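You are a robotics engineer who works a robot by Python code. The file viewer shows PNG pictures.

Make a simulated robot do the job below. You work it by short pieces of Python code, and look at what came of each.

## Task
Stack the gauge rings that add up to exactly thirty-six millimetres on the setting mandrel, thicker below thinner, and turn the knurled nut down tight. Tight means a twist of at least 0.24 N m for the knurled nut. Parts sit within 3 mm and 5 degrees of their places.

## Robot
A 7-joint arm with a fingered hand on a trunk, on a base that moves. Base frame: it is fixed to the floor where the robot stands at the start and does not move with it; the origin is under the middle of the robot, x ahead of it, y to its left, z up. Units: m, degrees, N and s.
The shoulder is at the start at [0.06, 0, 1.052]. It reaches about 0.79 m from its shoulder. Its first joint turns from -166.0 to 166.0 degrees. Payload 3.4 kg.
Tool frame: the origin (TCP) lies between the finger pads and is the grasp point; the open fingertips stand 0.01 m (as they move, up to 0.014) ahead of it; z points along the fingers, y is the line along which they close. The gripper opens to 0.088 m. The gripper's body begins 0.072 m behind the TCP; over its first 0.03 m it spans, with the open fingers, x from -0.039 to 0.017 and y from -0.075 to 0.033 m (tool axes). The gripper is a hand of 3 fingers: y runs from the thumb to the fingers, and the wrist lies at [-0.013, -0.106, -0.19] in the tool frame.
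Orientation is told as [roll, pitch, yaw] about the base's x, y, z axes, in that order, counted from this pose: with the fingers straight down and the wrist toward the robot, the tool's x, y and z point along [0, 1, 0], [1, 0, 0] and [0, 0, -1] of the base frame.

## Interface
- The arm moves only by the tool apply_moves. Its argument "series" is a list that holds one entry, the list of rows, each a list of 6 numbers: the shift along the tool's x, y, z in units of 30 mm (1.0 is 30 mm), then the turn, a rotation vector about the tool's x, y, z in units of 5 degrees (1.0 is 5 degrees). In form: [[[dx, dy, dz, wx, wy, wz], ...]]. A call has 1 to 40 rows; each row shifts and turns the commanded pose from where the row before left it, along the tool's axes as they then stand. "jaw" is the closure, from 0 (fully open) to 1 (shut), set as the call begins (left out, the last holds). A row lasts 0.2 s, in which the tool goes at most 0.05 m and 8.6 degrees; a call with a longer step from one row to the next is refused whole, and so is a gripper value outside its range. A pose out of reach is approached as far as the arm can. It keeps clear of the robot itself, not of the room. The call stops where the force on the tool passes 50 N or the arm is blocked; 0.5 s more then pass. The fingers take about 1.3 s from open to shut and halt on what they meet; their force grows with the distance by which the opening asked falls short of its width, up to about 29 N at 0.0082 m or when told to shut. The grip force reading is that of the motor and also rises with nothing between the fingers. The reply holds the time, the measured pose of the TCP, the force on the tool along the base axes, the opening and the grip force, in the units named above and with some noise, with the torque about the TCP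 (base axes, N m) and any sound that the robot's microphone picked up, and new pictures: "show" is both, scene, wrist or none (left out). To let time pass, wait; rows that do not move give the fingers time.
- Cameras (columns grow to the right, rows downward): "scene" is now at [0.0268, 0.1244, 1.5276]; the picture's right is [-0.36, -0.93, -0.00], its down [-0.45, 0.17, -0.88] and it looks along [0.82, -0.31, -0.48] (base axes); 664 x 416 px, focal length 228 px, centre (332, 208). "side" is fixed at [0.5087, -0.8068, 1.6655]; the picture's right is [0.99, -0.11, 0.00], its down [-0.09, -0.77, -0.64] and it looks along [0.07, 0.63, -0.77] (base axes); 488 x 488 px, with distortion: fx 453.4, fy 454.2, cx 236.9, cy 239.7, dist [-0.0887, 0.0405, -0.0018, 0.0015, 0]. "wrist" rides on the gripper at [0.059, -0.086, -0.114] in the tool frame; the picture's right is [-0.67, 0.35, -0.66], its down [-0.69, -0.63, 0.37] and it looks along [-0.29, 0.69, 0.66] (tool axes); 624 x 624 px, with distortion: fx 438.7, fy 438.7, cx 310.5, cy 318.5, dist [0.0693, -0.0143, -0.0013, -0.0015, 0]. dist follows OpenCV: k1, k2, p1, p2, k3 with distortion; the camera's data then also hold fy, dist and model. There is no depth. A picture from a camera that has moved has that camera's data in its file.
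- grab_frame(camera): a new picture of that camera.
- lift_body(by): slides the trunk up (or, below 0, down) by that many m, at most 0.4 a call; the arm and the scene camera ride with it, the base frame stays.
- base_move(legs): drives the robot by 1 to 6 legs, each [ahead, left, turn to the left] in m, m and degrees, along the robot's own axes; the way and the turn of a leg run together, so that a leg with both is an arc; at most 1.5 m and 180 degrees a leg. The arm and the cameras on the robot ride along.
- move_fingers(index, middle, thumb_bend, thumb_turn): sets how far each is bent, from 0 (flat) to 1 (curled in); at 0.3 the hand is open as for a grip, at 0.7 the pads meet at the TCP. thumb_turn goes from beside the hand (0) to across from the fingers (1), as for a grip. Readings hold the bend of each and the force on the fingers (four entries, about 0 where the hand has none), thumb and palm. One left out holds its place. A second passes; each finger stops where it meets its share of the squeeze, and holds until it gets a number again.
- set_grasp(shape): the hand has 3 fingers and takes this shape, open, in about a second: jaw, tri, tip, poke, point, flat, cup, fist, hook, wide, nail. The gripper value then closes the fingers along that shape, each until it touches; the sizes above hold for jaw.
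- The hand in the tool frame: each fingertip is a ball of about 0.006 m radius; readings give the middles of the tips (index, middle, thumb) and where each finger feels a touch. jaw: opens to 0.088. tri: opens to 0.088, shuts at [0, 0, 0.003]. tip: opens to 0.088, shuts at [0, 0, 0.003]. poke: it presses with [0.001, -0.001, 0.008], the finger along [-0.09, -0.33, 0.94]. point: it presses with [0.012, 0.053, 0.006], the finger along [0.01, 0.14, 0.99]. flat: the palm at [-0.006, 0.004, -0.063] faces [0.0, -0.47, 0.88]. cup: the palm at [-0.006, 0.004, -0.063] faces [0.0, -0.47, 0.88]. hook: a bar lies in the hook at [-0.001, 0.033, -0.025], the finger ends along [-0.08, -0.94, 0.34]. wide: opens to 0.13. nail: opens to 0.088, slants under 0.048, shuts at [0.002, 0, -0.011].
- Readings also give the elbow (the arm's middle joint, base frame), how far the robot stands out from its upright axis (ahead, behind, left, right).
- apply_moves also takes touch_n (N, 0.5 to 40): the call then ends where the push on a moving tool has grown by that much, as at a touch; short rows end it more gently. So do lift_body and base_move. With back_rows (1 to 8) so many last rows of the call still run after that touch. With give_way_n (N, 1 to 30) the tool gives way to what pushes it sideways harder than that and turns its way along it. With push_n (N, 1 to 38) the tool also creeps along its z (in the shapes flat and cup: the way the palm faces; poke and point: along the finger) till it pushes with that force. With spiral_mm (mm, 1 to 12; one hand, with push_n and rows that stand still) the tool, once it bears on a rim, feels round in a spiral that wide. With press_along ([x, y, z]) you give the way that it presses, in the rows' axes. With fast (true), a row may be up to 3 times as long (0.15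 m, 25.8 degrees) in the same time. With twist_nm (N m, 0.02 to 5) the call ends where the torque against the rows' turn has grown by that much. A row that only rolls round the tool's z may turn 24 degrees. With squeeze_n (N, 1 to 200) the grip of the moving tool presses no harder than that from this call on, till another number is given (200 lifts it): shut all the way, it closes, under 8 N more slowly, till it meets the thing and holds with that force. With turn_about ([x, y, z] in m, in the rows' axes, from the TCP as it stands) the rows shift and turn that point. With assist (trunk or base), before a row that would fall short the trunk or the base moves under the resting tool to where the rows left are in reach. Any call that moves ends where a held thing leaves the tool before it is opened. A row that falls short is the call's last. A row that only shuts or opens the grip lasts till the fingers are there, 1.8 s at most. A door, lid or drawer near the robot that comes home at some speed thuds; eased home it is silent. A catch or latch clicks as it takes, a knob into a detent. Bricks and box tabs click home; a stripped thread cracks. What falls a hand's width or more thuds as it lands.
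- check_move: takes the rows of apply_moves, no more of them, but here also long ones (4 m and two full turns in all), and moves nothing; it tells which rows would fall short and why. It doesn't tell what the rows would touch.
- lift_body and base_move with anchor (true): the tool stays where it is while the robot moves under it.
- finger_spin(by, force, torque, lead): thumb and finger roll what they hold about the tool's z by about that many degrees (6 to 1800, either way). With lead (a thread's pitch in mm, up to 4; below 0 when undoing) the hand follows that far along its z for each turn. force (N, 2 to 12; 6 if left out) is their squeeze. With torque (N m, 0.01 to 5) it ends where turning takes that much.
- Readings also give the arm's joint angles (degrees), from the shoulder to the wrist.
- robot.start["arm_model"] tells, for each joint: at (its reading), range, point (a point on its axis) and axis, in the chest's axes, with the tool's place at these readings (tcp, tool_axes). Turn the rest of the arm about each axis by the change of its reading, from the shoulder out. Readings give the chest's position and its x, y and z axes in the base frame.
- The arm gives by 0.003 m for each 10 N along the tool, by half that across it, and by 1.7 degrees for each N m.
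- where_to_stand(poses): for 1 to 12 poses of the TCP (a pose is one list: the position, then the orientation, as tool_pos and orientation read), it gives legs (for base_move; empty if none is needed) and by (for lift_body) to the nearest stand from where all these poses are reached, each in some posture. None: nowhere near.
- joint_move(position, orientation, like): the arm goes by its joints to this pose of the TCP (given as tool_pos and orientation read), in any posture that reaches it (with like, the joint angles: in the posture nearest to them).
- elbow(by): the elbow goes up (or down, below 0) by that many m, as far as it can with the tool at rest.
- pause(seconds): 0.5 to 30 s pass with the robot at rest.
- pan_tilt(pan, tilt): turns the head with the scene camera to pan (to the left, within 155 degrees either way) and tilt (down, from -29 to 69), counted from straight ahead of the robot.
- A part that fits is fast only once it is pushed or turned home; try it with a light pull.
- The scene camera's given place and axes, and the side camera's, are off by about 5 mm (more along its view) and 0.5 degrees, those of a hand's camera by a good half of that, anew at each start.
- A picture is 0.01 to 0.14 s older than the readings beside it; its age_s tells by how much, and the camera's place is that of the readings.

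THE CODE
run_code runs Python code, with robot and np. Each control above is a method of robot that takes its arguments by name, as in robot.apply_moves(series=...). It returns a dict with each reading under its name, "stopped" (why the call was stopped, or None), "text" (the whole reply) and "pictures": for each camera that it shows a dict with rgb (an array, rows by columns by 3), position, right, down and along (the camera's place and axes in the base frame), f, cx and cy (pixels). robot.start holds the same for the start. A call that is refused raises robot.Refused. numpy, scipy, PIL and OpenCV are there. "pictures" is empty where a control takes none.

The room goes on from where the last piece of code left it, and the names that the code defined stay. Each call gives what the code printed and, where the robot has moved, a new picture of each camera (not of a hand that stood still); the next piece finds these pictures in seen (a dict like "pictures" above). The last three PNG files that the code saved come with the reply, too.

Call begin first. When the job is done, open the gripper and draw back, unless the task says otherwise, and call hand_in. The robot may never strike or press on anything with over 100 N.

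Request:
begin()

```text
The code runs in /workdir/runs/start0.
clock: 0.0
tool_pos: [0.3531, -0.2979, 1.1056]
orientation: [0.0, 0.0, -0.1]
wrist_force: [-0.1, -0.3, -0.4]
moment: [0.01, 0.01, -0.01]
width: 0.0874
grip_force: 0.1
shape: jaw
bend: [0.3, 0.3, 0.3, 0.97]
finger forces: [0.0, 0.1, 0.0, 0.1, 0.1, 0.0]
fingertips: [[0.0055, 0.0488, 0.0022], [-0.0094, 0.0504, 0.0027], [0.0004, -0.05, 0.0012]]
joint angles: [54.9, 3.6, -4.1, 95.1, 35.1, 64.7, -69.6]
elbow: [0.0843, -0.0455, 1.3104]
trunk travel left (down, up): [-0.525, 0.065]
robot x, y, heading: [0.0007, -0.0008, 0.0]
stands out: [0.417, 0.245, 0.241, 0.357]
chest position: [-0.002, -0.001, 1.0521]
chest axes: [[1.0, 0.0, 0.0006], [0.0, 1.0, -0.0001], [-0.0006, 0.0001, 1.0]]
head pan, tilt: [-21.0, 28.8]
at 0 s; pictures: scene, wrist, side
```

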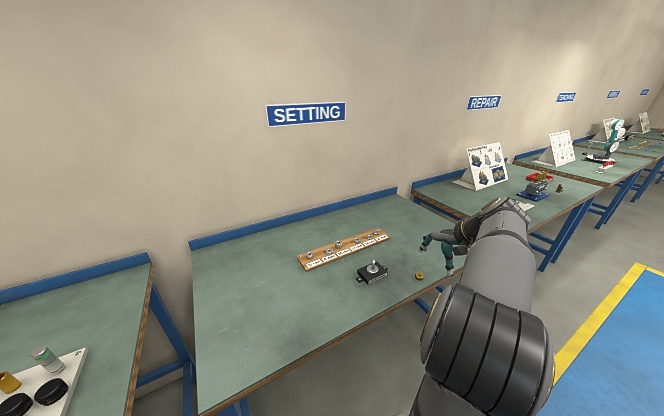

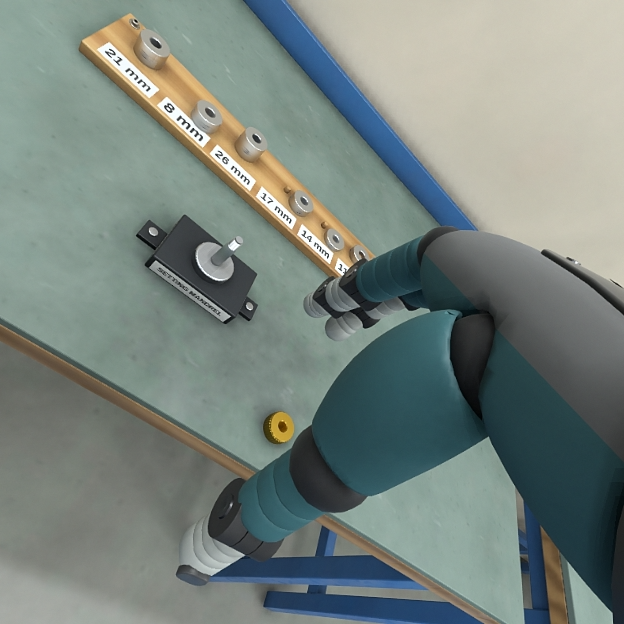

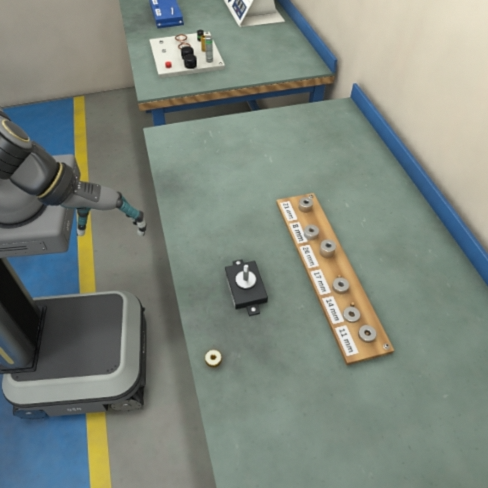

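```python
import cv2, os, json
from PIL import Image
s=robot.start
for k,v in s.items():
    if k not in('pictures','text'): print(k,v)
for c,p in s['pictures'].items():
    print(c,{k:v for k,v in p.items() if k!='rgb'})
def crop(p,box,sc,name):
    im=Image.fromarray(p['rgb'] if isinstance(p,dict) else p).crop(box)
    im=im.resize((int(im.width*sc),int(im.height*sc)),Image.LANCZOS); im.save(name)
crop(s['pictures']['wrist'],(60,0,400,340),3,'a.png')
crop(s['pictures']['side'],(190,180,410,390),5,'b.png')
print(os.getcwd())
```

```text
stopped None
clock 0.0
tool_pos [0.3531, -0.2979, 1.1056]
orientation [0.0, 0.0, -0.1]
wrist_force [-0.1, -0.3, -0.4]
moment [0.01, 0.01, -0.01]
width 0.0874
grip_force 0.1
shape jaw
bend [0.3, 0.3, 0.3, 0.97]
finger forces [0.0, 0.1, 0.0, 0.1, 0.1, 0.0]
fingertips [[0.0055, 0.0488, 0.0022], [-0.0094, 0.0504, 0.0027], [0.0004, -0.05, 0.0012]]
joint angles [54.9, 3.6, -4.1, 95.1, 35.1, 64.7, -69.6]
elbow [0.0843, -0.0455, 1.3104]
trunk travel left (down, up) [-0.525, 0.065]
robot x, y, heading [0.0007, -0.0008, 0.0]
stands out [0.417, 0.245, 0.241, 0.357]
chest position [-0.002, -0.001, 1.0521]
chest axes [[1.0, 0.0, 0.0006], [0.0, 1.0, -0.0001], [-0.0006, 0.0001, 1.0]]
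head pan, tilt [-21.0, 28.8]
arm_model {'at': [54.87, 3.65, -4.13, 95.11, 35.07, 64.69, -69.62], 'range': [[-164.0, 164.0], [-84.0, 118.0], [-147.0, 147.0], [2.0, 147.0], [-164.0, 164.0], [-115.0, 115.0], [-172.0, 172.0]], 'point': [[0.0605, -0.0001, -0.1532], [0.0606, -0.0001, 0.0003], [0.0635, -0.0042, 0.0783], [0.0879, -0.043, 0.258], [0.1413, -0.1316, 0.2767], [0.2487, -0.3106, 0.2445], [0.2908, -0.3106, 0.1885]], 'axis': [[-0.0006, 0.0001, -1.0], [0.8178, 0.5755, -0.0004], [0.0372, -0.0521, 0.9979], [0.857, 0.5153, -0.005], [0.5086, -0.8474, -0.1524], [0.749, 0.3481, 0.5638], [0.6014, 0.0001, -0.799]], 'slides': [False, False, False, False, False, False, False], 'tcp': [0.3545, -0.2979, 0.0546], 'tool_axes': [[0.0, 1.0, 0.0001], [1.0, 0.0, -0.0006], [-0.0006, 0.0001, -1.0]]}
scene {'position': array([0.0268, 0.1244, 1.5276]), 'right': array([-3.588e-01, -9.334e-01, -1.000e-04]), 'down': array([-0.4498,  0.173 , -0.8762]), 'along': array([ 0.8179, -0.3143, -0.4819]), 'f': 228.2, 'cx': 332.0, 'cy': 208.0, 'age_s': 0.033}
wrist {'position': array([ 0.2669, -0.2397,  1.2219]), 'right': array([ 0.3478, -0.6705,  0.6554]), 'down': array([-0.6298, -0.6849, -0.3664]), 'along': array([ 0.6946, -0.2853, -0.6605]), 'f': 438.7, 'cx': 310.5, 'cy': 318.5, 'fy': 438.7, 'dist': array([ 0.0693, -0.0143, -0.0013, -0.0015,  0.    ]), 'model': 'radial', 'age_s': 0.042}
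side {'position': array([ 0.5087, -0.8068,  1.6655]), 'right': array([ 0.9938, -0.1114,  0.    ]), 'down': array([-0.0858, -0.7651, -0.6381]), 'along': array([ 0.0711,  0.6342, -0.7699]), 'f': 453.4, 'cx': 236.9, 'cy': 239.7, 'fy': 454.2, 'dist': array([-0.0887,  0.0405, -0.0018,  0.0015,  0.    ]), 'model': 'radial', 'age_s': 0.032}
/workdir/runs/start0
at 0 s; pictures: a.png, b.png
```

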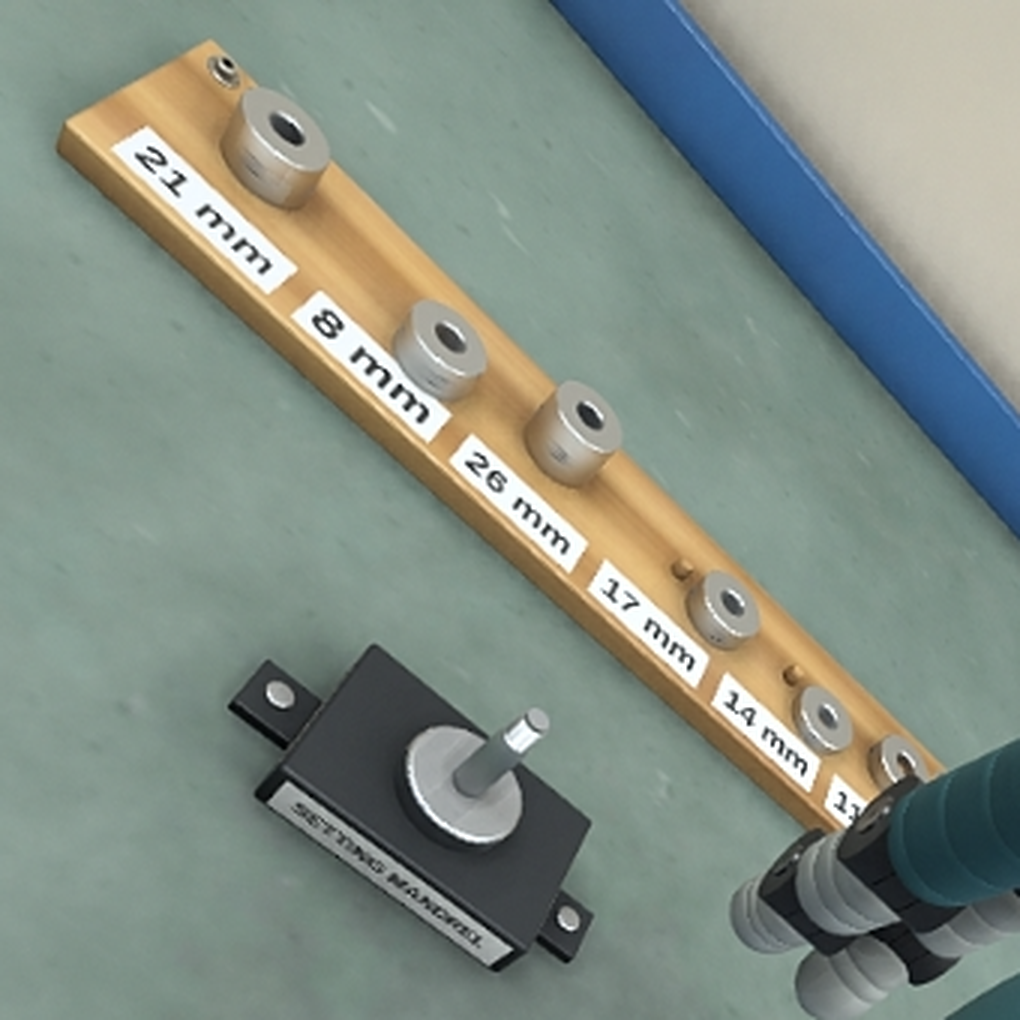

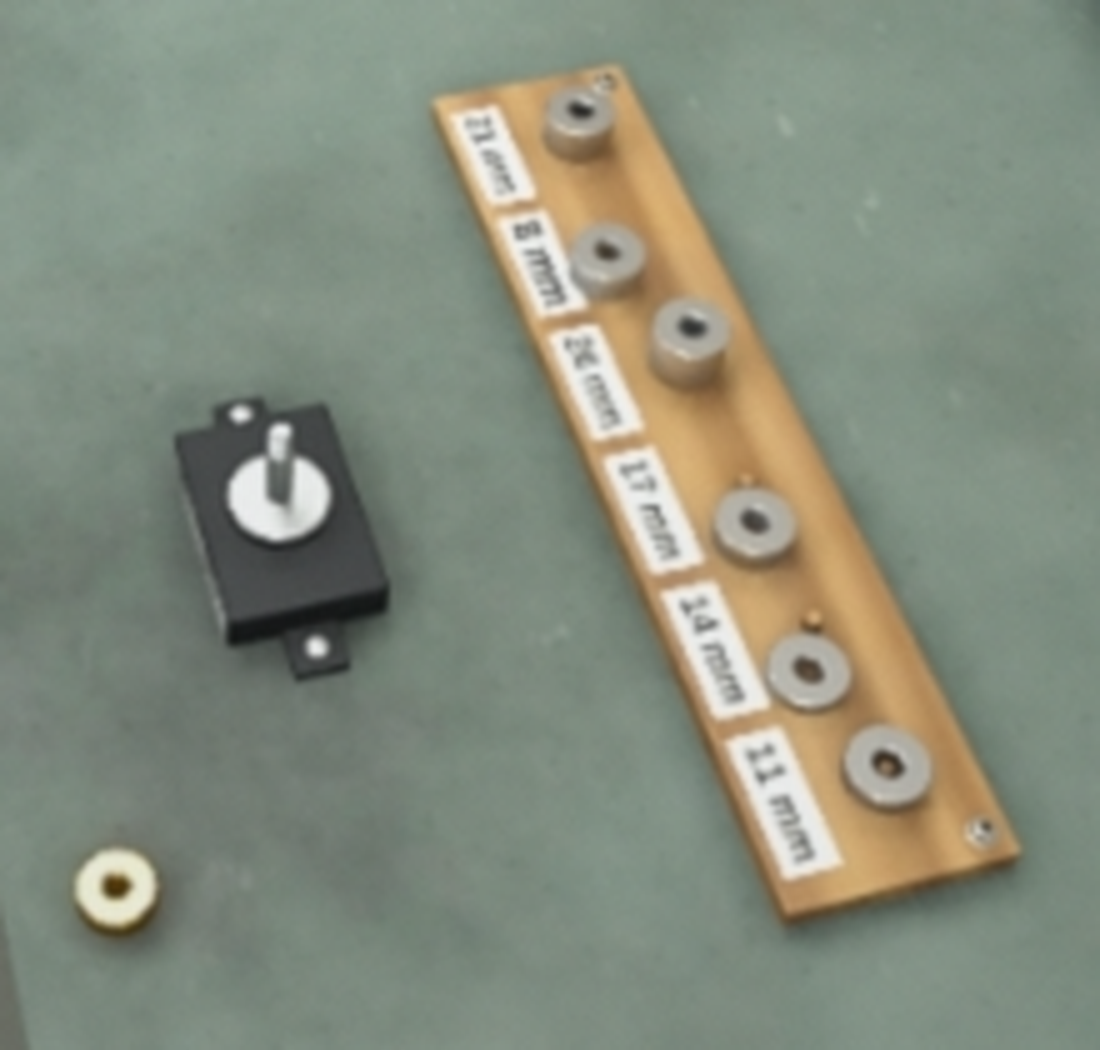

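```python
from scipy.spatial.transform import Rotation as Rot
def KD(p):
    K=np.array([[p['f'],0,p['cx']],[0,p.get('fy',p['f']),p['cy']],[0,0,1.]])
    return K,np.array(p.get('dist',np.zeros(5)),float)
def camR(p):
    M=np.array([p['right'],p['down'],p['along']],float)
    u,_,vt=np.linalg.svd(M); return u@vt
def ray(p,uv):
    K,D=KD(p)
    n=cv2.undistortPointsIter(np.array([[uv]],float),K,D,None,None,(3,50,1e-9))[0,0]
    d=camR(p).T@np.array([n[0],n[1],1]); return np.array(p['position'],float),d/np.linalg.norm(d)
def proj(p,X):
    K,D=KD(p); X=np.atleast_2d(X).astype(float)
    Xc=(X-p['position'])@camR(p).T
    return cv2.projectPoints(Xc,np.zeros(3),np.zeros(3),K,D)[0][:,0]
def tri(obs):
    A=np.zeros((3,3));b=np.zeros(3)
    for p,uv in obs:
        o,d=ray(p,uv);M=np.eye(3)-np.outer(d,d);A+=M;b+=M@o
    X=np.linalg.solve(A,b)
    return X,[np.round(proj(p,X)[0]-uv,1) for p,uv in obs]
def onz(p,uv,z):
    o,d=ray(p,uv);return o+d*(z-o[2])/d[2]
W=s['pictures']['wrist'];S=s['pictures']['side']
w=lambda x,y:(60+x/3-.5,y/3-.5); sd=lambda x,y:(190+x/5-.5,180+y/5-.5)
pts={'r21':(w(287,127),sd(580,110)),'r8pos':(w(449,337),sd(607,252)),'r26':(w(590,415),sd(692,327)),'r17pos':(w(733,601),sd(755,521)),'r14pos':(w(827,713),sd(809,671)),'r11':(w(905,760),sd(888,765)),
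'mtop':(w(537,719),sd(280,432)),'boltL':(w(279,694),sd(240,413)),'boltR':(w(568,917),sd(317,647)),'nut':((282.5,427),sd(116,886)),'corner':(w(65,123),sd(434,102)),'peg14':(w(794,672),sd(813,619))}
for k,(a,b) in pts.items():
    X,e=tri([(W,a),(S,b)]);print(k,X.round(4),e)
```

```text
r21 [ 0.7612 -0.0548  0.8791] [array([0.2, 2.7]), array([ 0.2, -1. ])]
r8pos [ 0.7561 -0.1425  0.8748] [array([0. , 2.2]), array([ 0.3, -1. ])]
r26 [ 0.7812 -0.1988  0.8849] [array([-0.1,  1.8]), array([ 0.3, -0.9])]
r17pos [ 0.7869 -0.2964  0.8737] [array([-0.1,  1.6]), array([ 0.4, -0.9])]
r14pos [ 0.793  -0.3662  0.8673] [array([-0.2,  1.9]), array([ 0.6, -1.2])]
r11 [ 0.8118 -0.4132  0.8708] [array([-0.2,  1.9]), array([ 0.7, -1.3])]
mtop [ 0.5878 -0.263   0.9209] [array([-0.1,  1.2]), array([ 0.3, -0.5])]
boltL [ 0.5785 -0.2009  0.8526] [array([-0. ,  1.1]), array([ 0.2, -0.4])]
boltR [ 0.5966 -0.3251  0.8531] [array([-0.1,  0.9]), array([ 0.3, -0.4])]
nut [ 0.5039 -0.4272  0.8601] [array([ 0.1, -0.9]), array([-0.3,  0.3])]
corner [ 0.6971 -0.0183  0.8548] [array([0.4, 2.7]), array([ 0.2, -0.9])]
peg14 [ 0.8016 -0.3415  0.864 ] [array([-0.1,  1. ]), array([ 0.3, -0.6])]
at 0 s; pictures: none, as the robot has not moved
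```

```python
for uv in [(145,128),(180,310),(215,486)]: print('edge',onz(S,uv,0.845).round(3))
for uv in [(145,310),(143,385),(5,400),(130,292)]: print('base',onz(S,uv,0.28).round(3))
for uv in [(75,156),(68,235)]: print('chest',onz(S,uv,0.9).round(3))
print(robot.where_to_stand(poses=[[0.81,-0.41,0.865,0,0,0],[0.756,-0.14,0.865,0,0,0],[0.588,-0.263,0.96,0,0,0],[0.504,-0.427,0.85,0,0,0],[0.81,-0.41,0.98,0,0,0]]))
crop(S,(0,90,240,440),3,'a.png'); crop(s['pictures']['scene'],(150,170,550,416),3,'b.png')
```

```text
edge [0.36  0.329 0.845]
edge [ 0.445 -0.307  0.845]
edge [ 0.489 -0.651  0.845]
base [0.277 0.05  0.28 ]
base [ 0.274 -0.227  0.28 ]
base [-0.163 -0.236  0.28 ]
base [0.221 0.132 0.28 ]
chest [0.188 0.155 0.9  ]
chest [ 0.205 -0.121  0.9  ]
{'stopped': None, 'text': 'legs: [[0.3, -0.3, 0.0]]\nby: -0.2', 'legs': [[0.3, -0.3, 0.0]], 'by': -0.2, 'pictures': {}}
at 0 s; pictures: scene, wrist, side, a.png, b.png
```

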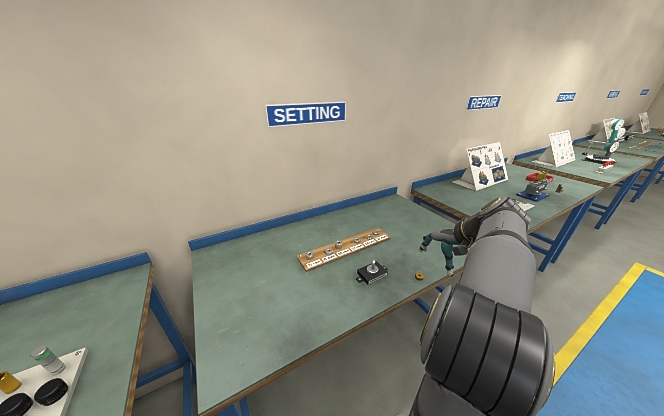

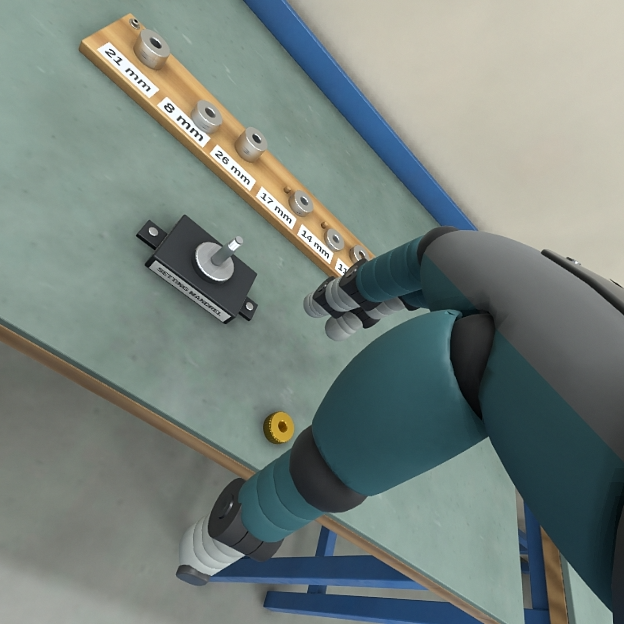

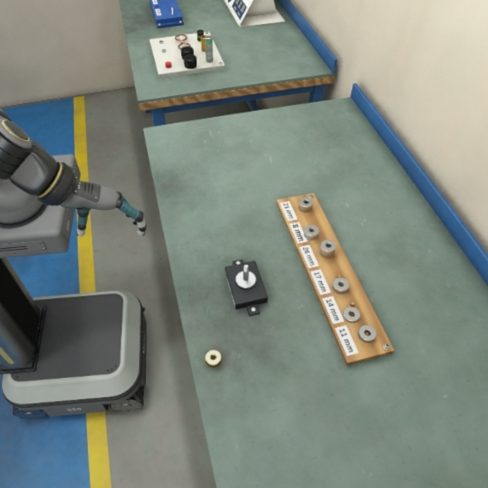

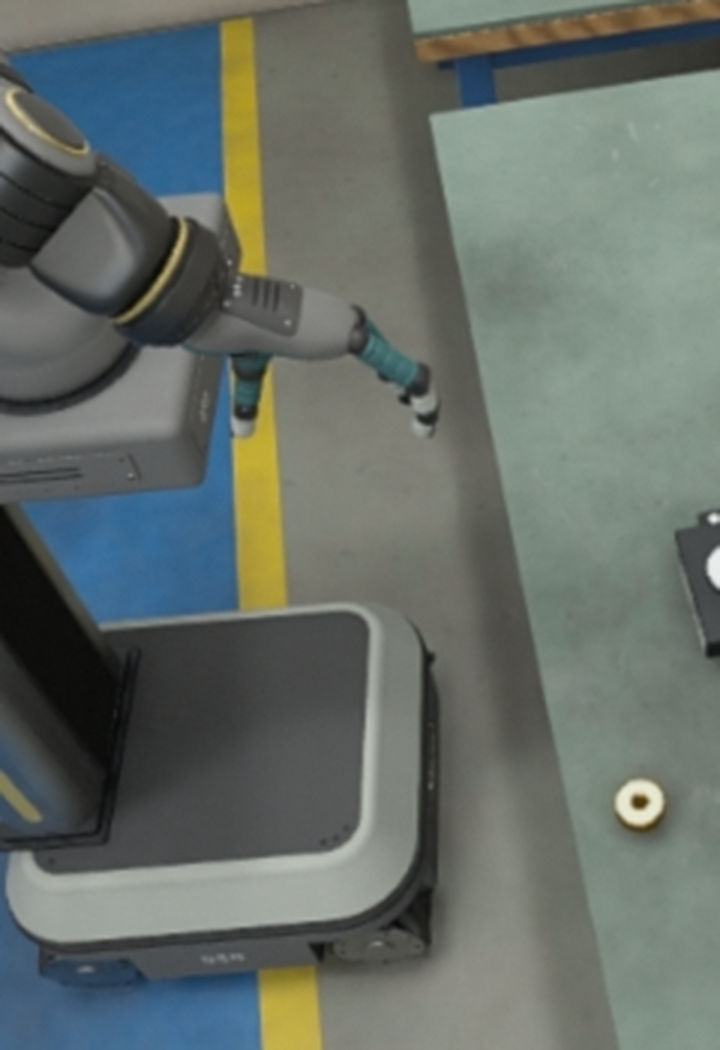

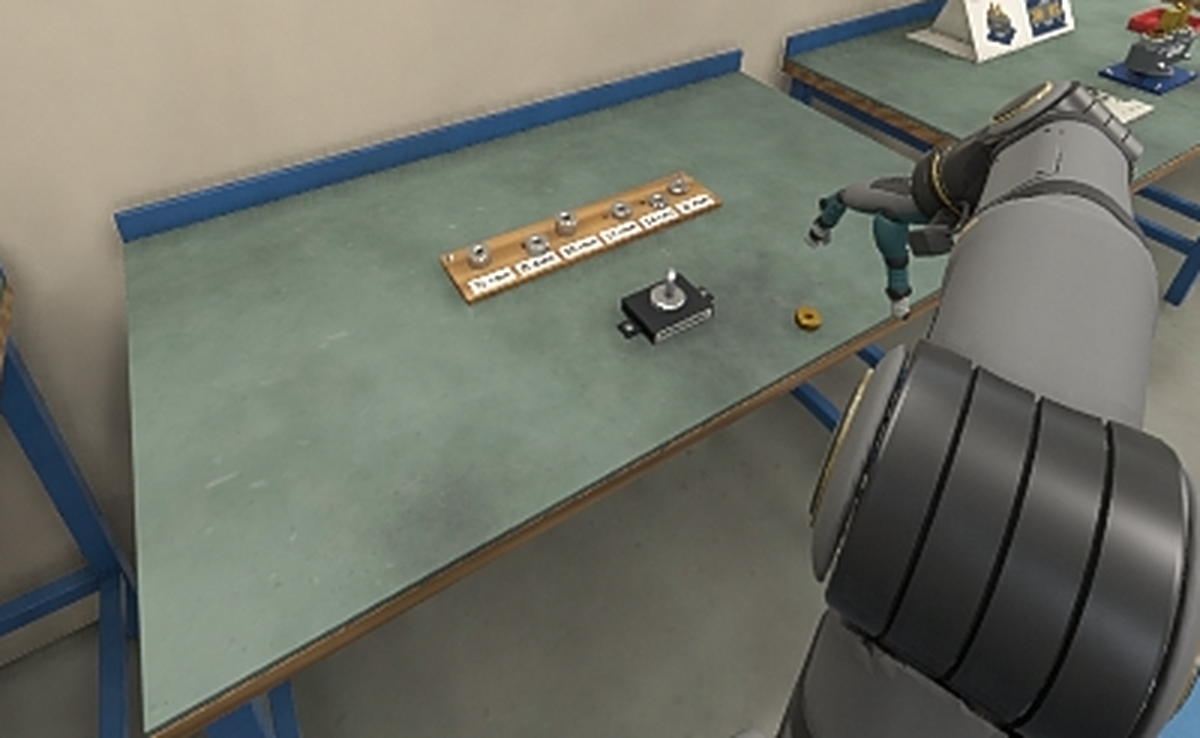

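```python
from scipy.optimize import least_squares
am=s['arm_model']; Q0=np.array(am['at']); RNG=np.array(am['range'])
R0=np.array([[0,1,0],[1,0,0],[0,0,-1.]]).T
def o2R(o): return Rot.from_euler('xyz',o,degrees=True).as_matrix()@R0
def R2o(R): return Rot.from_matrix(R@R0.T).as_euler('xyz',degrees=True)
def fk(q):
    R=np.eye(3);t=np.zeros(3);P=[]
    for i in range(7):
        a=np.array(am['axis'][i]);a/=np.linalg.norm(a);p=np.array(am['point'][i])
        P.append(R@p+t)
        Ri=Rot.from_rotvec(a*np.radians(q[i]-Q0[i])).as_matrix()
        t=t+R@(p-Ri@p);R=R@Ri
    return R@np.array(am['tcp'])+t,R@np.array(am['tool_axes']).T,np.array(P)
def ik(pos,R,q0,stand):
    x,y,h,z=stand;Rc=Rot.from_euler('z',h,degrees=True).as_matrix()
    pl=Rc.T@(np.array(pos)-[x,y,z]);Rl=Rc.T@R
    def f(q):
        p,r,_=fk(q);return np.r_[(p-pl)*1000,Rot.from_matrix(r@Rl.T).as_rotvec()*300,(q-q0)*0.005]
    r=least_squares(f,np.clip(q0,RNG[:,0]+1,RNG[:,1]-1),bounds=(RNG[:,0],RNG[:,1]),max_nfev=60)
    return r.x,np.linalg.norm(r.fun[:6])
P={'r11':(0.812,-0.413,0.865),'r8pos':(0.756,-0.14,0.865),'man':(0.588,-0.263,0.94),'manlow':(0.588,-0.263,0.88),'nut':(0.504,-0.427,0.852)}
for st in [(0.19,-0.15,7.5,1.052),(0.2,-0.25,7.5,1.052),(0.18,-0.1,7.5,1.052)]:
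    print(st)
    for k,p in P.items():
        q,e=ik(p,o2R([0,0,7.5]),Q0,st);print(' ',k,q.round(0),round(e,1),fk(q)[2][3].round(2))
```

```text
(0.19, -0.15, 7.5, 1.052)
  r11 [ 40.  62.  -2.  50.  37.  43. -62.] 0.0 [ 0.25 -0.16  0.09]
  r8pos [ 12.  31.   1. 105.  42.   9. -51.] 0.0 [ 0.22 -0.03  0.2 ]
  man [ 45.  -2.   5. 135.  54.  28. -84.] 0.0 [ 0.08 -0.01  0.26]
  manlow [  47.    8.    7.  137.   78.   22. -111.] 0.0 [ 0.11 -0.05  0.25]
  nut [  70.   24.   -1.  120.   62.   41. -123.] 0.0 [ 0.11 -0.13  0.22]
(0.2, -0.25, 7.5, 1.052)
  r11 [ 32.  47.   1.  77.  39.  28. -62.] 0.0 [ 0.24 -0.11  0.15]
  r8pos [-18.  32. -17. 106.  41.   8. -33.] 0.0 [0.22 0.04 0.2 ]
  man [ 36. -13.  16. 145.  52.  19. -65.] 0.0 [0.04 0.02 0.26]
  manlow [  42.    0.   22.  147.  101.   12. -117.] 2.3 [ 0.09 -0.01  0.26]
  nut [  60.   10.   -4.  142.   77.   34. -132.] 0.0 [ 0.1  -0.07  0.25]
(0.18, -0.1, 7.5, 1.052)
  r11 [ 44.  82.  -2.  14.  31.  58. -54.] 6.6 [ 0.25 -0.18  0.  ]
  r8pos [ 21.  34.   4. 101.  42.  13. -57.] 0.0 [ 0.22 -0.06  0.2 ]
  man [ 49.   5.   3. 126.  53.  33. -88.] 0.0 [ 0.1  -0.04  0.26]
  manlow [  53.   15.    7.  128.   69.   26. -107.] 0.0 [ 0.12 -0.08  0.24]
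  nut [  74.   32.   -0.  107.   56.   44. -116.] 0.0 [ 0.11 -0.16  0.2 ]
at 0 s; pictures: none, as the robot has not moved
```

```python
h=np.radians(7.5);d=np.array([0.175,-0.16])
loc=[d[0]*np.cos(h)+d[1]*np.sin(h),-d[0]*np.sin(h)+d[1]*np.cos(h)]
r=robot.base_move(legs=[[0,0,7.5],[0,float(loc[1]),0],[float(loc[0]),0,0]])
print(r['text'])
last=r
```

```text
clock: 3.2
tool_pos: [0.5658, -0.4051, 1.107]
orientation: [0.0, -0.1, 7.8]
wrist_force: [-0.4, 1.3, 0.1]
moment: [0.0, 0.02, 0.01]
width: 0.0875
grip_force: 0.1
shape: jaw
bend: [0.3, 0.3, 0.3, 0.97]
finger forces: [0.1, 0.0, 0.0, 0.0, 0.0, 0.1]
fingertips: [[0.0055, 0.0488, 0.0022], [-0.0094, 0.0504, 0.0027], [0.0004, -0.05, 0.0012]]
joint angles: [54.9, 3.7, -4.1, 95.1, 35.1, 64.7, -69.6]
elbow: [0.2699, -0.1886, 1.3098]
trunk travel left (down, up): [-0.525, 0.065]
robot x, y, heading: [0.1746, -0.1574, 7.5]
stands out: [0.417, 0.271, 0.264, 0.357]
chest position: [0.1742, -0.1575, 1.0525]
chest axes: [[0.9907, 0.1358, 0.0013], [-0.1358, 0.9907, -0.0001], [-0.0013, -0.0001, 1.0]]
head pan, tilt: [-21.0, 28.8]
at 3 s; pictures: scene, wrist, side
```

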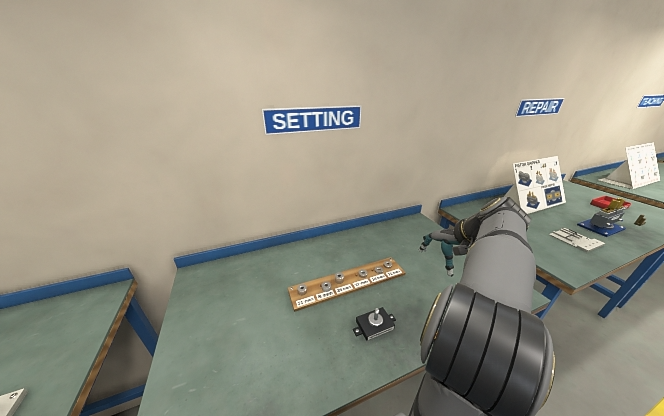

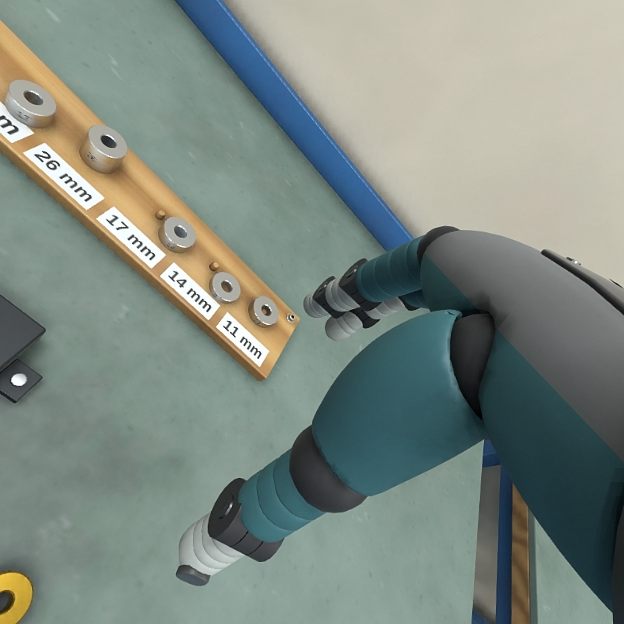

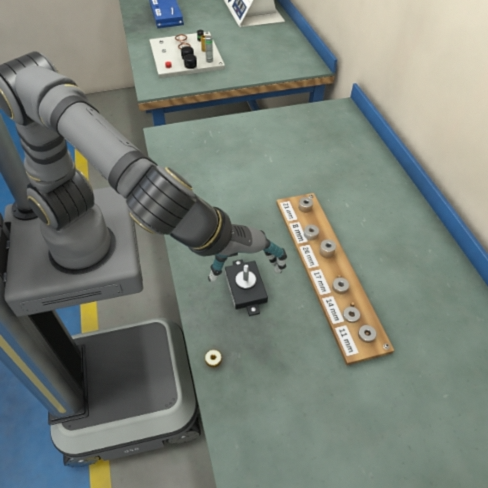

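```python
def brief(r):
    print('t',r['clock'],'pos',r['tool_pos'],'ori',r['orientation'],'F',r['wrist_force'],'M',r['moment'],'w',r['width'],'g',r['grip_force'],'stop',r['stopped'])
def still(n=1,**kw):
    global last
    last=robot.apply_moves(series=[[[0]*6]*n],**kw);return last
def rows_to(p0,Ra,p1,Rb,step=0.025,astep=5):
    rv=Rot.from_matrix(Ra.T@Rb).as_rotvec()
    n=int(max(1,np.ceil(np.linalg.norm(p1-p0)/step),np.ceil(np.degrees(np.linalg.norm(rv))/astep)))
    rows=[];R=Ra.copy()
    for i in range(n):
        rows.append([float(v) for v in np.r_[R.T@(p1-p0)/n/0.03,np.degrees(rv)/n/5]])
        R=R@Rot.from_rotvec(rv/n).as_matrix()
    return rows
def goto(p,o=None,step=0.025,astep=5,v=True,**kw):
    global last
    p0=np.array(last['tool_pos']);Ra=o2R(last['orientation'])
    rows=rows_to(p0,Ra,np.array(p,float),Ra if o is None else o2R(o),step,astep)
    for i in range(0,len(rows),40):
        last=robot.apply_moves(series=[rows[i:i+40]],**kw)
        if last['stopped']:break
    if v:brief(last)
    return last
def shift(d,step=0.01,v=True,**kw):
    global last
    Ra=o2R(last['orientation'])
    rows=rows_to(np.zeros(3),Ra,np.array(d,float),Ra,step)
    last=robot.apply_moves(series=[rows],**kw)
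    if v:brief(last)
    return last
def grab(c='wrist'):
    r=robot.grab_frame(camera=c);return r['pictures'][c]
def cropat(p,X,half,sc):
    u,v=proj(p,X)[0];box=(int(u-half),int(v-half),int(u-half)+2*half,int(v-half)+2*half)
    im=Image.fromarray(p['rgb']).crop(box);return im.resize((int(2*half*sc),)*2,Image.BICUBIC),box
def sheet(ims,name,cols=3):
    w_=max(i.width for i in ims);h_=max(i.height for i in ims)
    o=Image.new('RGB',(w_*min(cols,len(ims)),h_*((len(ims)+cols-1)//cols)))
    for k,i in enumerate(ims):o.paste(i,(k%cols*w_,k//cols*h_))
    o.save(name)
V={}
V['w1']=seen['wrist'];V['w0']=W
goto([0.70,-0.42,1.0],[0,0,7.5])
goto([0.735,-0.44,0.93],[0,0,7.5]);still(2);V['a']=grab()
print(last['joint angles'])
goto([0.72,-0.35,0.93],[0,0,7.5]);still(2);V['b']=grab()
goto([0.71,-0.35,0.97],[0,0,7.5]);goto([0.70,-0.2,0.97],[0,0,7.5]);goto([0.70,-0.2,0.93],[0,0,7.5]);still(2);V['c']=grab()
print(last['joint angles'])
Image.fromarray(V['a']['rgb']).save('a.png');Image.fromarray(V['b']['rgb']).save('b.png')
```

```text
t 5.1 pos [0.7001, -0.4204, 0.9995] ori [0.0, 0.0, 7.8] F [-0.1, 0.6, 0.2] M [0.03, -0.01, 0.01] w 0.0875 g 0.0 stop None
t 6.4 pos [0.7345, -0.4408, 0.9295] ori [0.1, 0.0, 7.4] F [-0.1, -0.5, -0.8] M [0.0, 0.0, -0.01] w 0.0875 g 0.1 stop None
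[46.9, 45.3, 0.8, 67.9, 36.6, 45.4, -67.2]
t 8.3 pos [0.7207, -0.3483, 0.9296] ori [0.1, -0.1, 7.3] F [0.8, 0.3, 0.2] M [0.0, -0.01, -0.03] w 0.0875 g 0.1 stop None
t 9.8 pos [0.7113, -0.351, 0.9696] ori [0.1, -0.1, 7.3] F [0.1, 0.5, 0.1] M [0.0, 0.01, -0.01] w 0.0875 g 0.0 stop None
t 11.6 pos [0.6994, -0.1989, 0.9702] ori [-0.4, 0.5, 7.6] F [-0.6, -0.2, 0.2] M [-0.02, 0.0, 0.02] w 0.0875 g 0.0 stop None
t 12.5 pos [0.6985, -0.2007, 0.9295] ori [0.0, -0.3, 7.7] F [1.1, 0.2, -0.6] M [0.0, 0.02, -0.01] w 0.0875 g 0.1 stop None
[27.2, 17.0, 7.8, 112.9, 34.2, 17.8, -50.0]
at 13 s; pictures: scene, wrist, side, a.png, b.png
```

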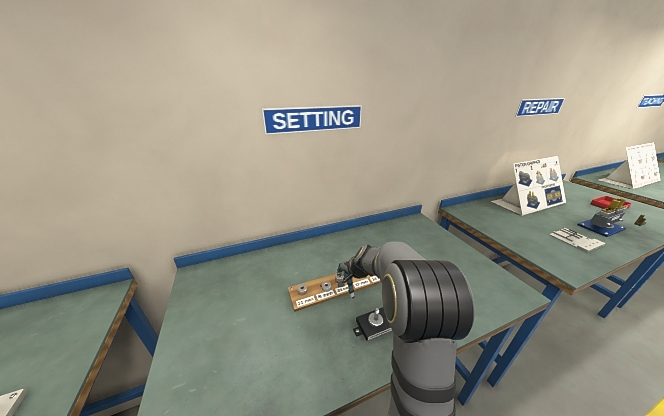

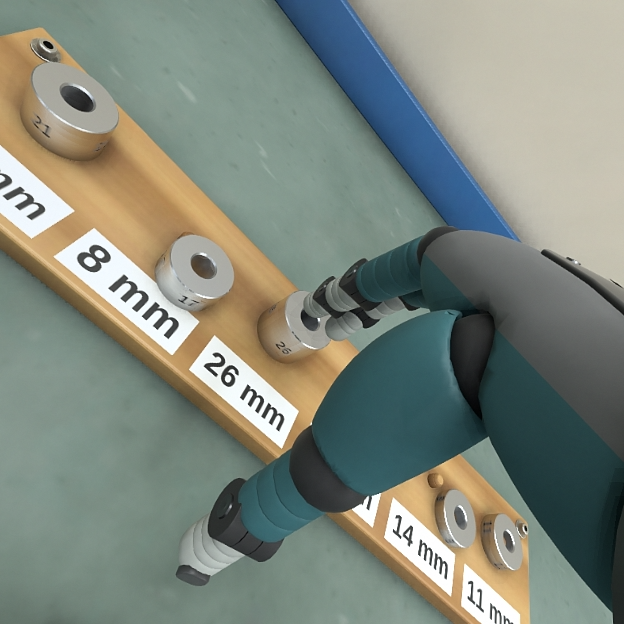

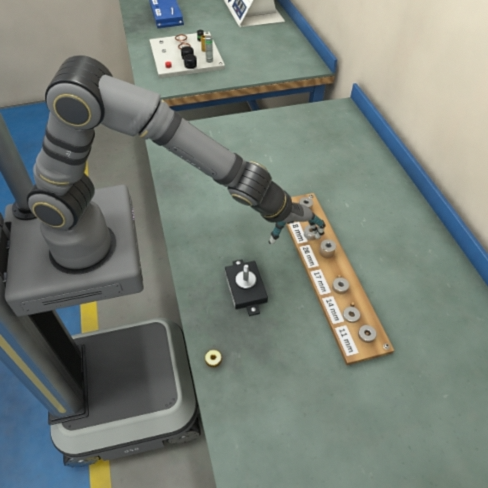

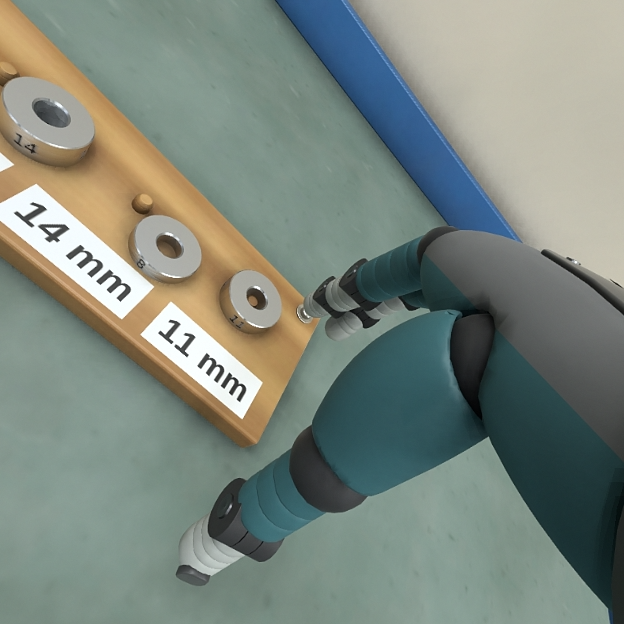

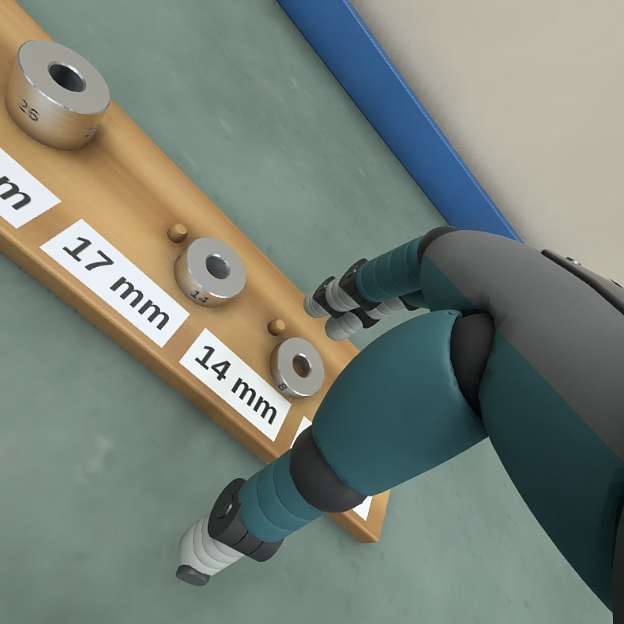

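```python
goto([0.70,-0.2,0.99],[0,0,7.5])
goto([0.57,-0.30,0.99],[0,0,7.5]);goto([0.565,-0.30,0.96],[0,0,7.5]);still(3);V['m1']=grab();print(last['joint angles'])
goto([0.588,-0.263,0.96],[0,0,7.5]);still(3);V['m2']=grab();print(last['joint angles'])
goto([0.56,-0.28,0.97],[0,0,-35]);still(3);V['m3']=grab();print(last['joint angles'])
for k,n in zip(['m1','m2','m3'],'abc'):Image.fromarray(V[k]['rgb']).save(n+'.png')
```

```text
t 14.0 pos [0.7004, -0.1996, 0.9889] ori [0.2, 0.1, 7.8] F [-1.0, 0.2, 0.0] M [0.0, -0.03, -0.02] w 0.0875 g 0.0 stop None
t 16.6 pos [0.57, -0.2982, 0.9928] ori [-0.2, 0.1, 7.2] F [1.1, -0.4, -0.3] M [-0.04, 0.01, -0.01] w 0.0875 g 0.0 stop None
t 17.5 pos [0.565, -0.3018, 0.9587] ori [-0.1, 0.0, 7.6] F [0.0, -0.3, -1.0] M [-0.01, -0.03, -0.01] w 0.0875 g 0.1 stop None
[36.4, -2.6, -9.4, 130.6, 48.8, 34.2, -82.9]
t 19.2 pos [0.5873, -0.2612, 0.959] ori [0.2, -0.2, 7.6] F [0.3, -0.1, 0.0] M [0.01, 0.0, 0.02] w 0.0875 g 0.0 stop None
[32.2, -3.1, -4.8, 131.1, 47.4, 29.4, -74.3]
t 22.2 pos [0.5615, -0.282, 0.9714] ori [0.0, 0.2, -35.2] F [-0.1, 0.2, -0.4] M [0.0, 0.02, 0.02] w 0.0875 g 0.0 stop None
[61.6, -15.7, 31.7, 138.3, -1.8, 19.3, 16.2]
at 23 s; pictures: scene, wrist, side, a.png, b.png, c.png
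```

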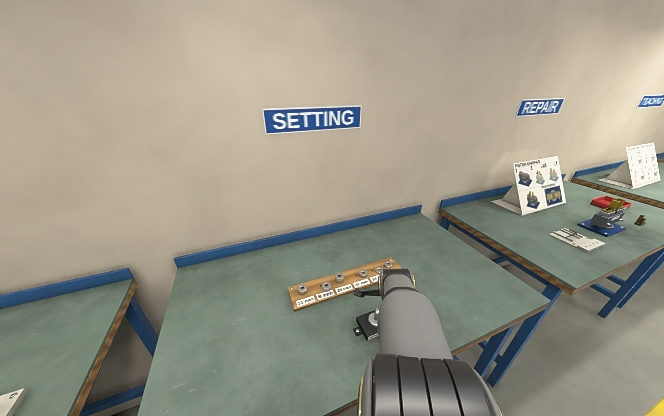

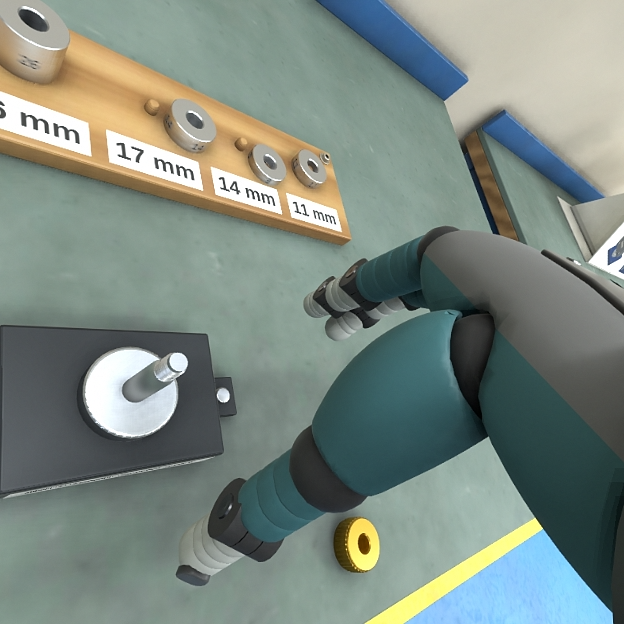

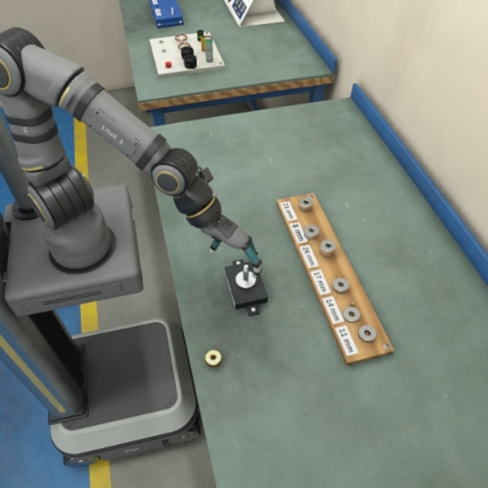

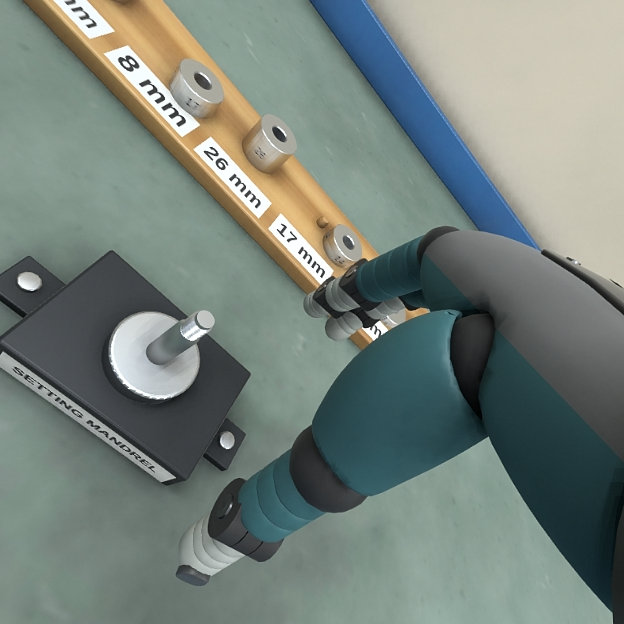

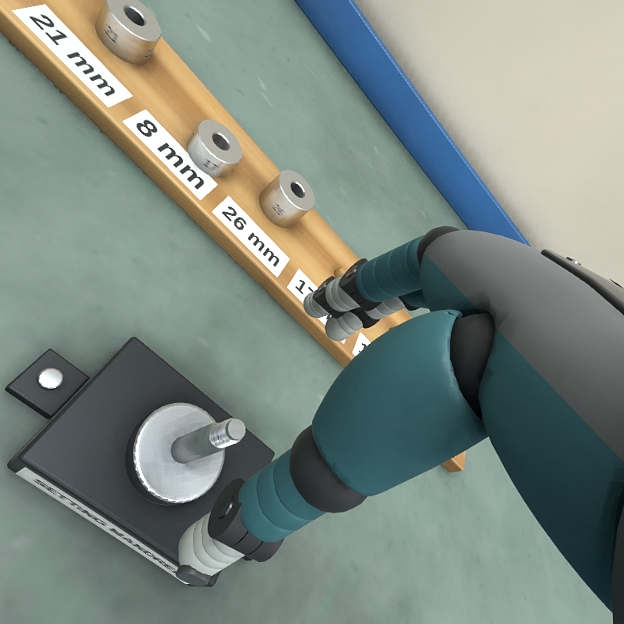

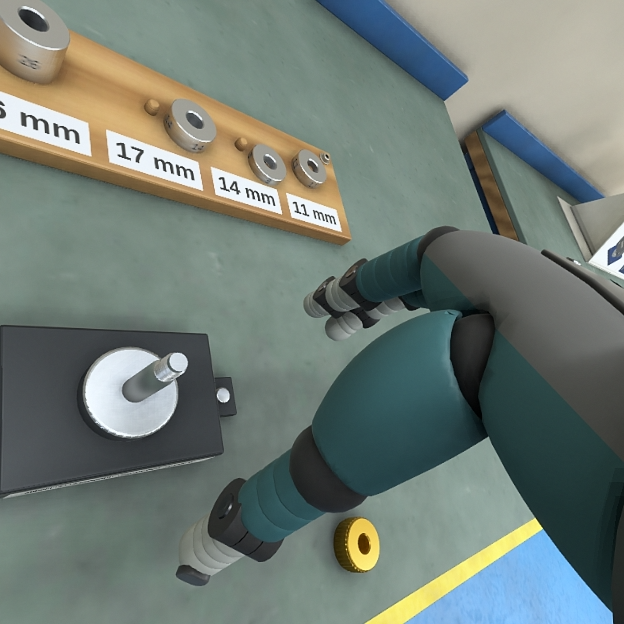

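```python
goto([0.57,-0.28,0.98],[0,0,7.5],v=False)
goto([0.60,-0.29,0.97],[0,0,45]);still(3);V['m4']=grab();print(last['joint angles'])
goto([0.60,-0.30,0.98],[0,0,7.5],v=False)
goto([0.62,-0.31,0.99],[0,20,7.5]);still(3);V['m5']=grab();print(last['joint angles'])
goto([0.60,-0.33,0.99],[0,0,7.5],v=False)
goto([0.50,-0.45,0.97],[0,0,7.5]);goto([0.50,-0.45,0.91],[0,0,7.5]);still(3);V['n1']=grab();print(last['joint angles'])
for k,n in zip(['m4','m5','n1'],'abc'):Image.fromarray(V[k]['rgb']).save(n+'.png')
```

```text
t 27.3 pos [0.6005, -0.2908, 0.9687] ori [-0.1, 0.0, 45.1] F [-0.3, 0.1, -0.7] M [-0.03, -0.01, 0.01] w 0.0875 g 0.0 stop None
[30.6, 14.2, -15.6, 108.6, 47.3, 62.1, -107.7]
t 31.4 pos [0.6217, -0.3101, 0.99] ori [0.0, 20.1, 7.4] F [-0.8, -0.1, 0.0] M [0.0, 0.0, 0.0] w 0.0875 g 0.1 stop None
[20.2, 15.0, -16.5, 98.9, 17.2, 53.9, -43.8]
t 35.5 pos [0.5005, -0.4496, 0.9678] ori [0.0, -0.1, 7.5] F [-0.4, -0.5, -0.1] M [0.02, -0.02, 0.01] w 0.0875 g 0.0 stop None
t 36.7 pos [0.4994, -0.4505, 0.9102] ori [0.0, 0.0, 7.5] F [-0.4, 1.0, 0.5] M [0.0, -0.02, 0.01] w 0.0875 g 0.1 stop None
[49.1, 20.3, -24.8, 114.5, 60.2, 52.0, -112.7]
at 37 s; pictures: scene, wrist, side, a.png, b.png, c.png
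```

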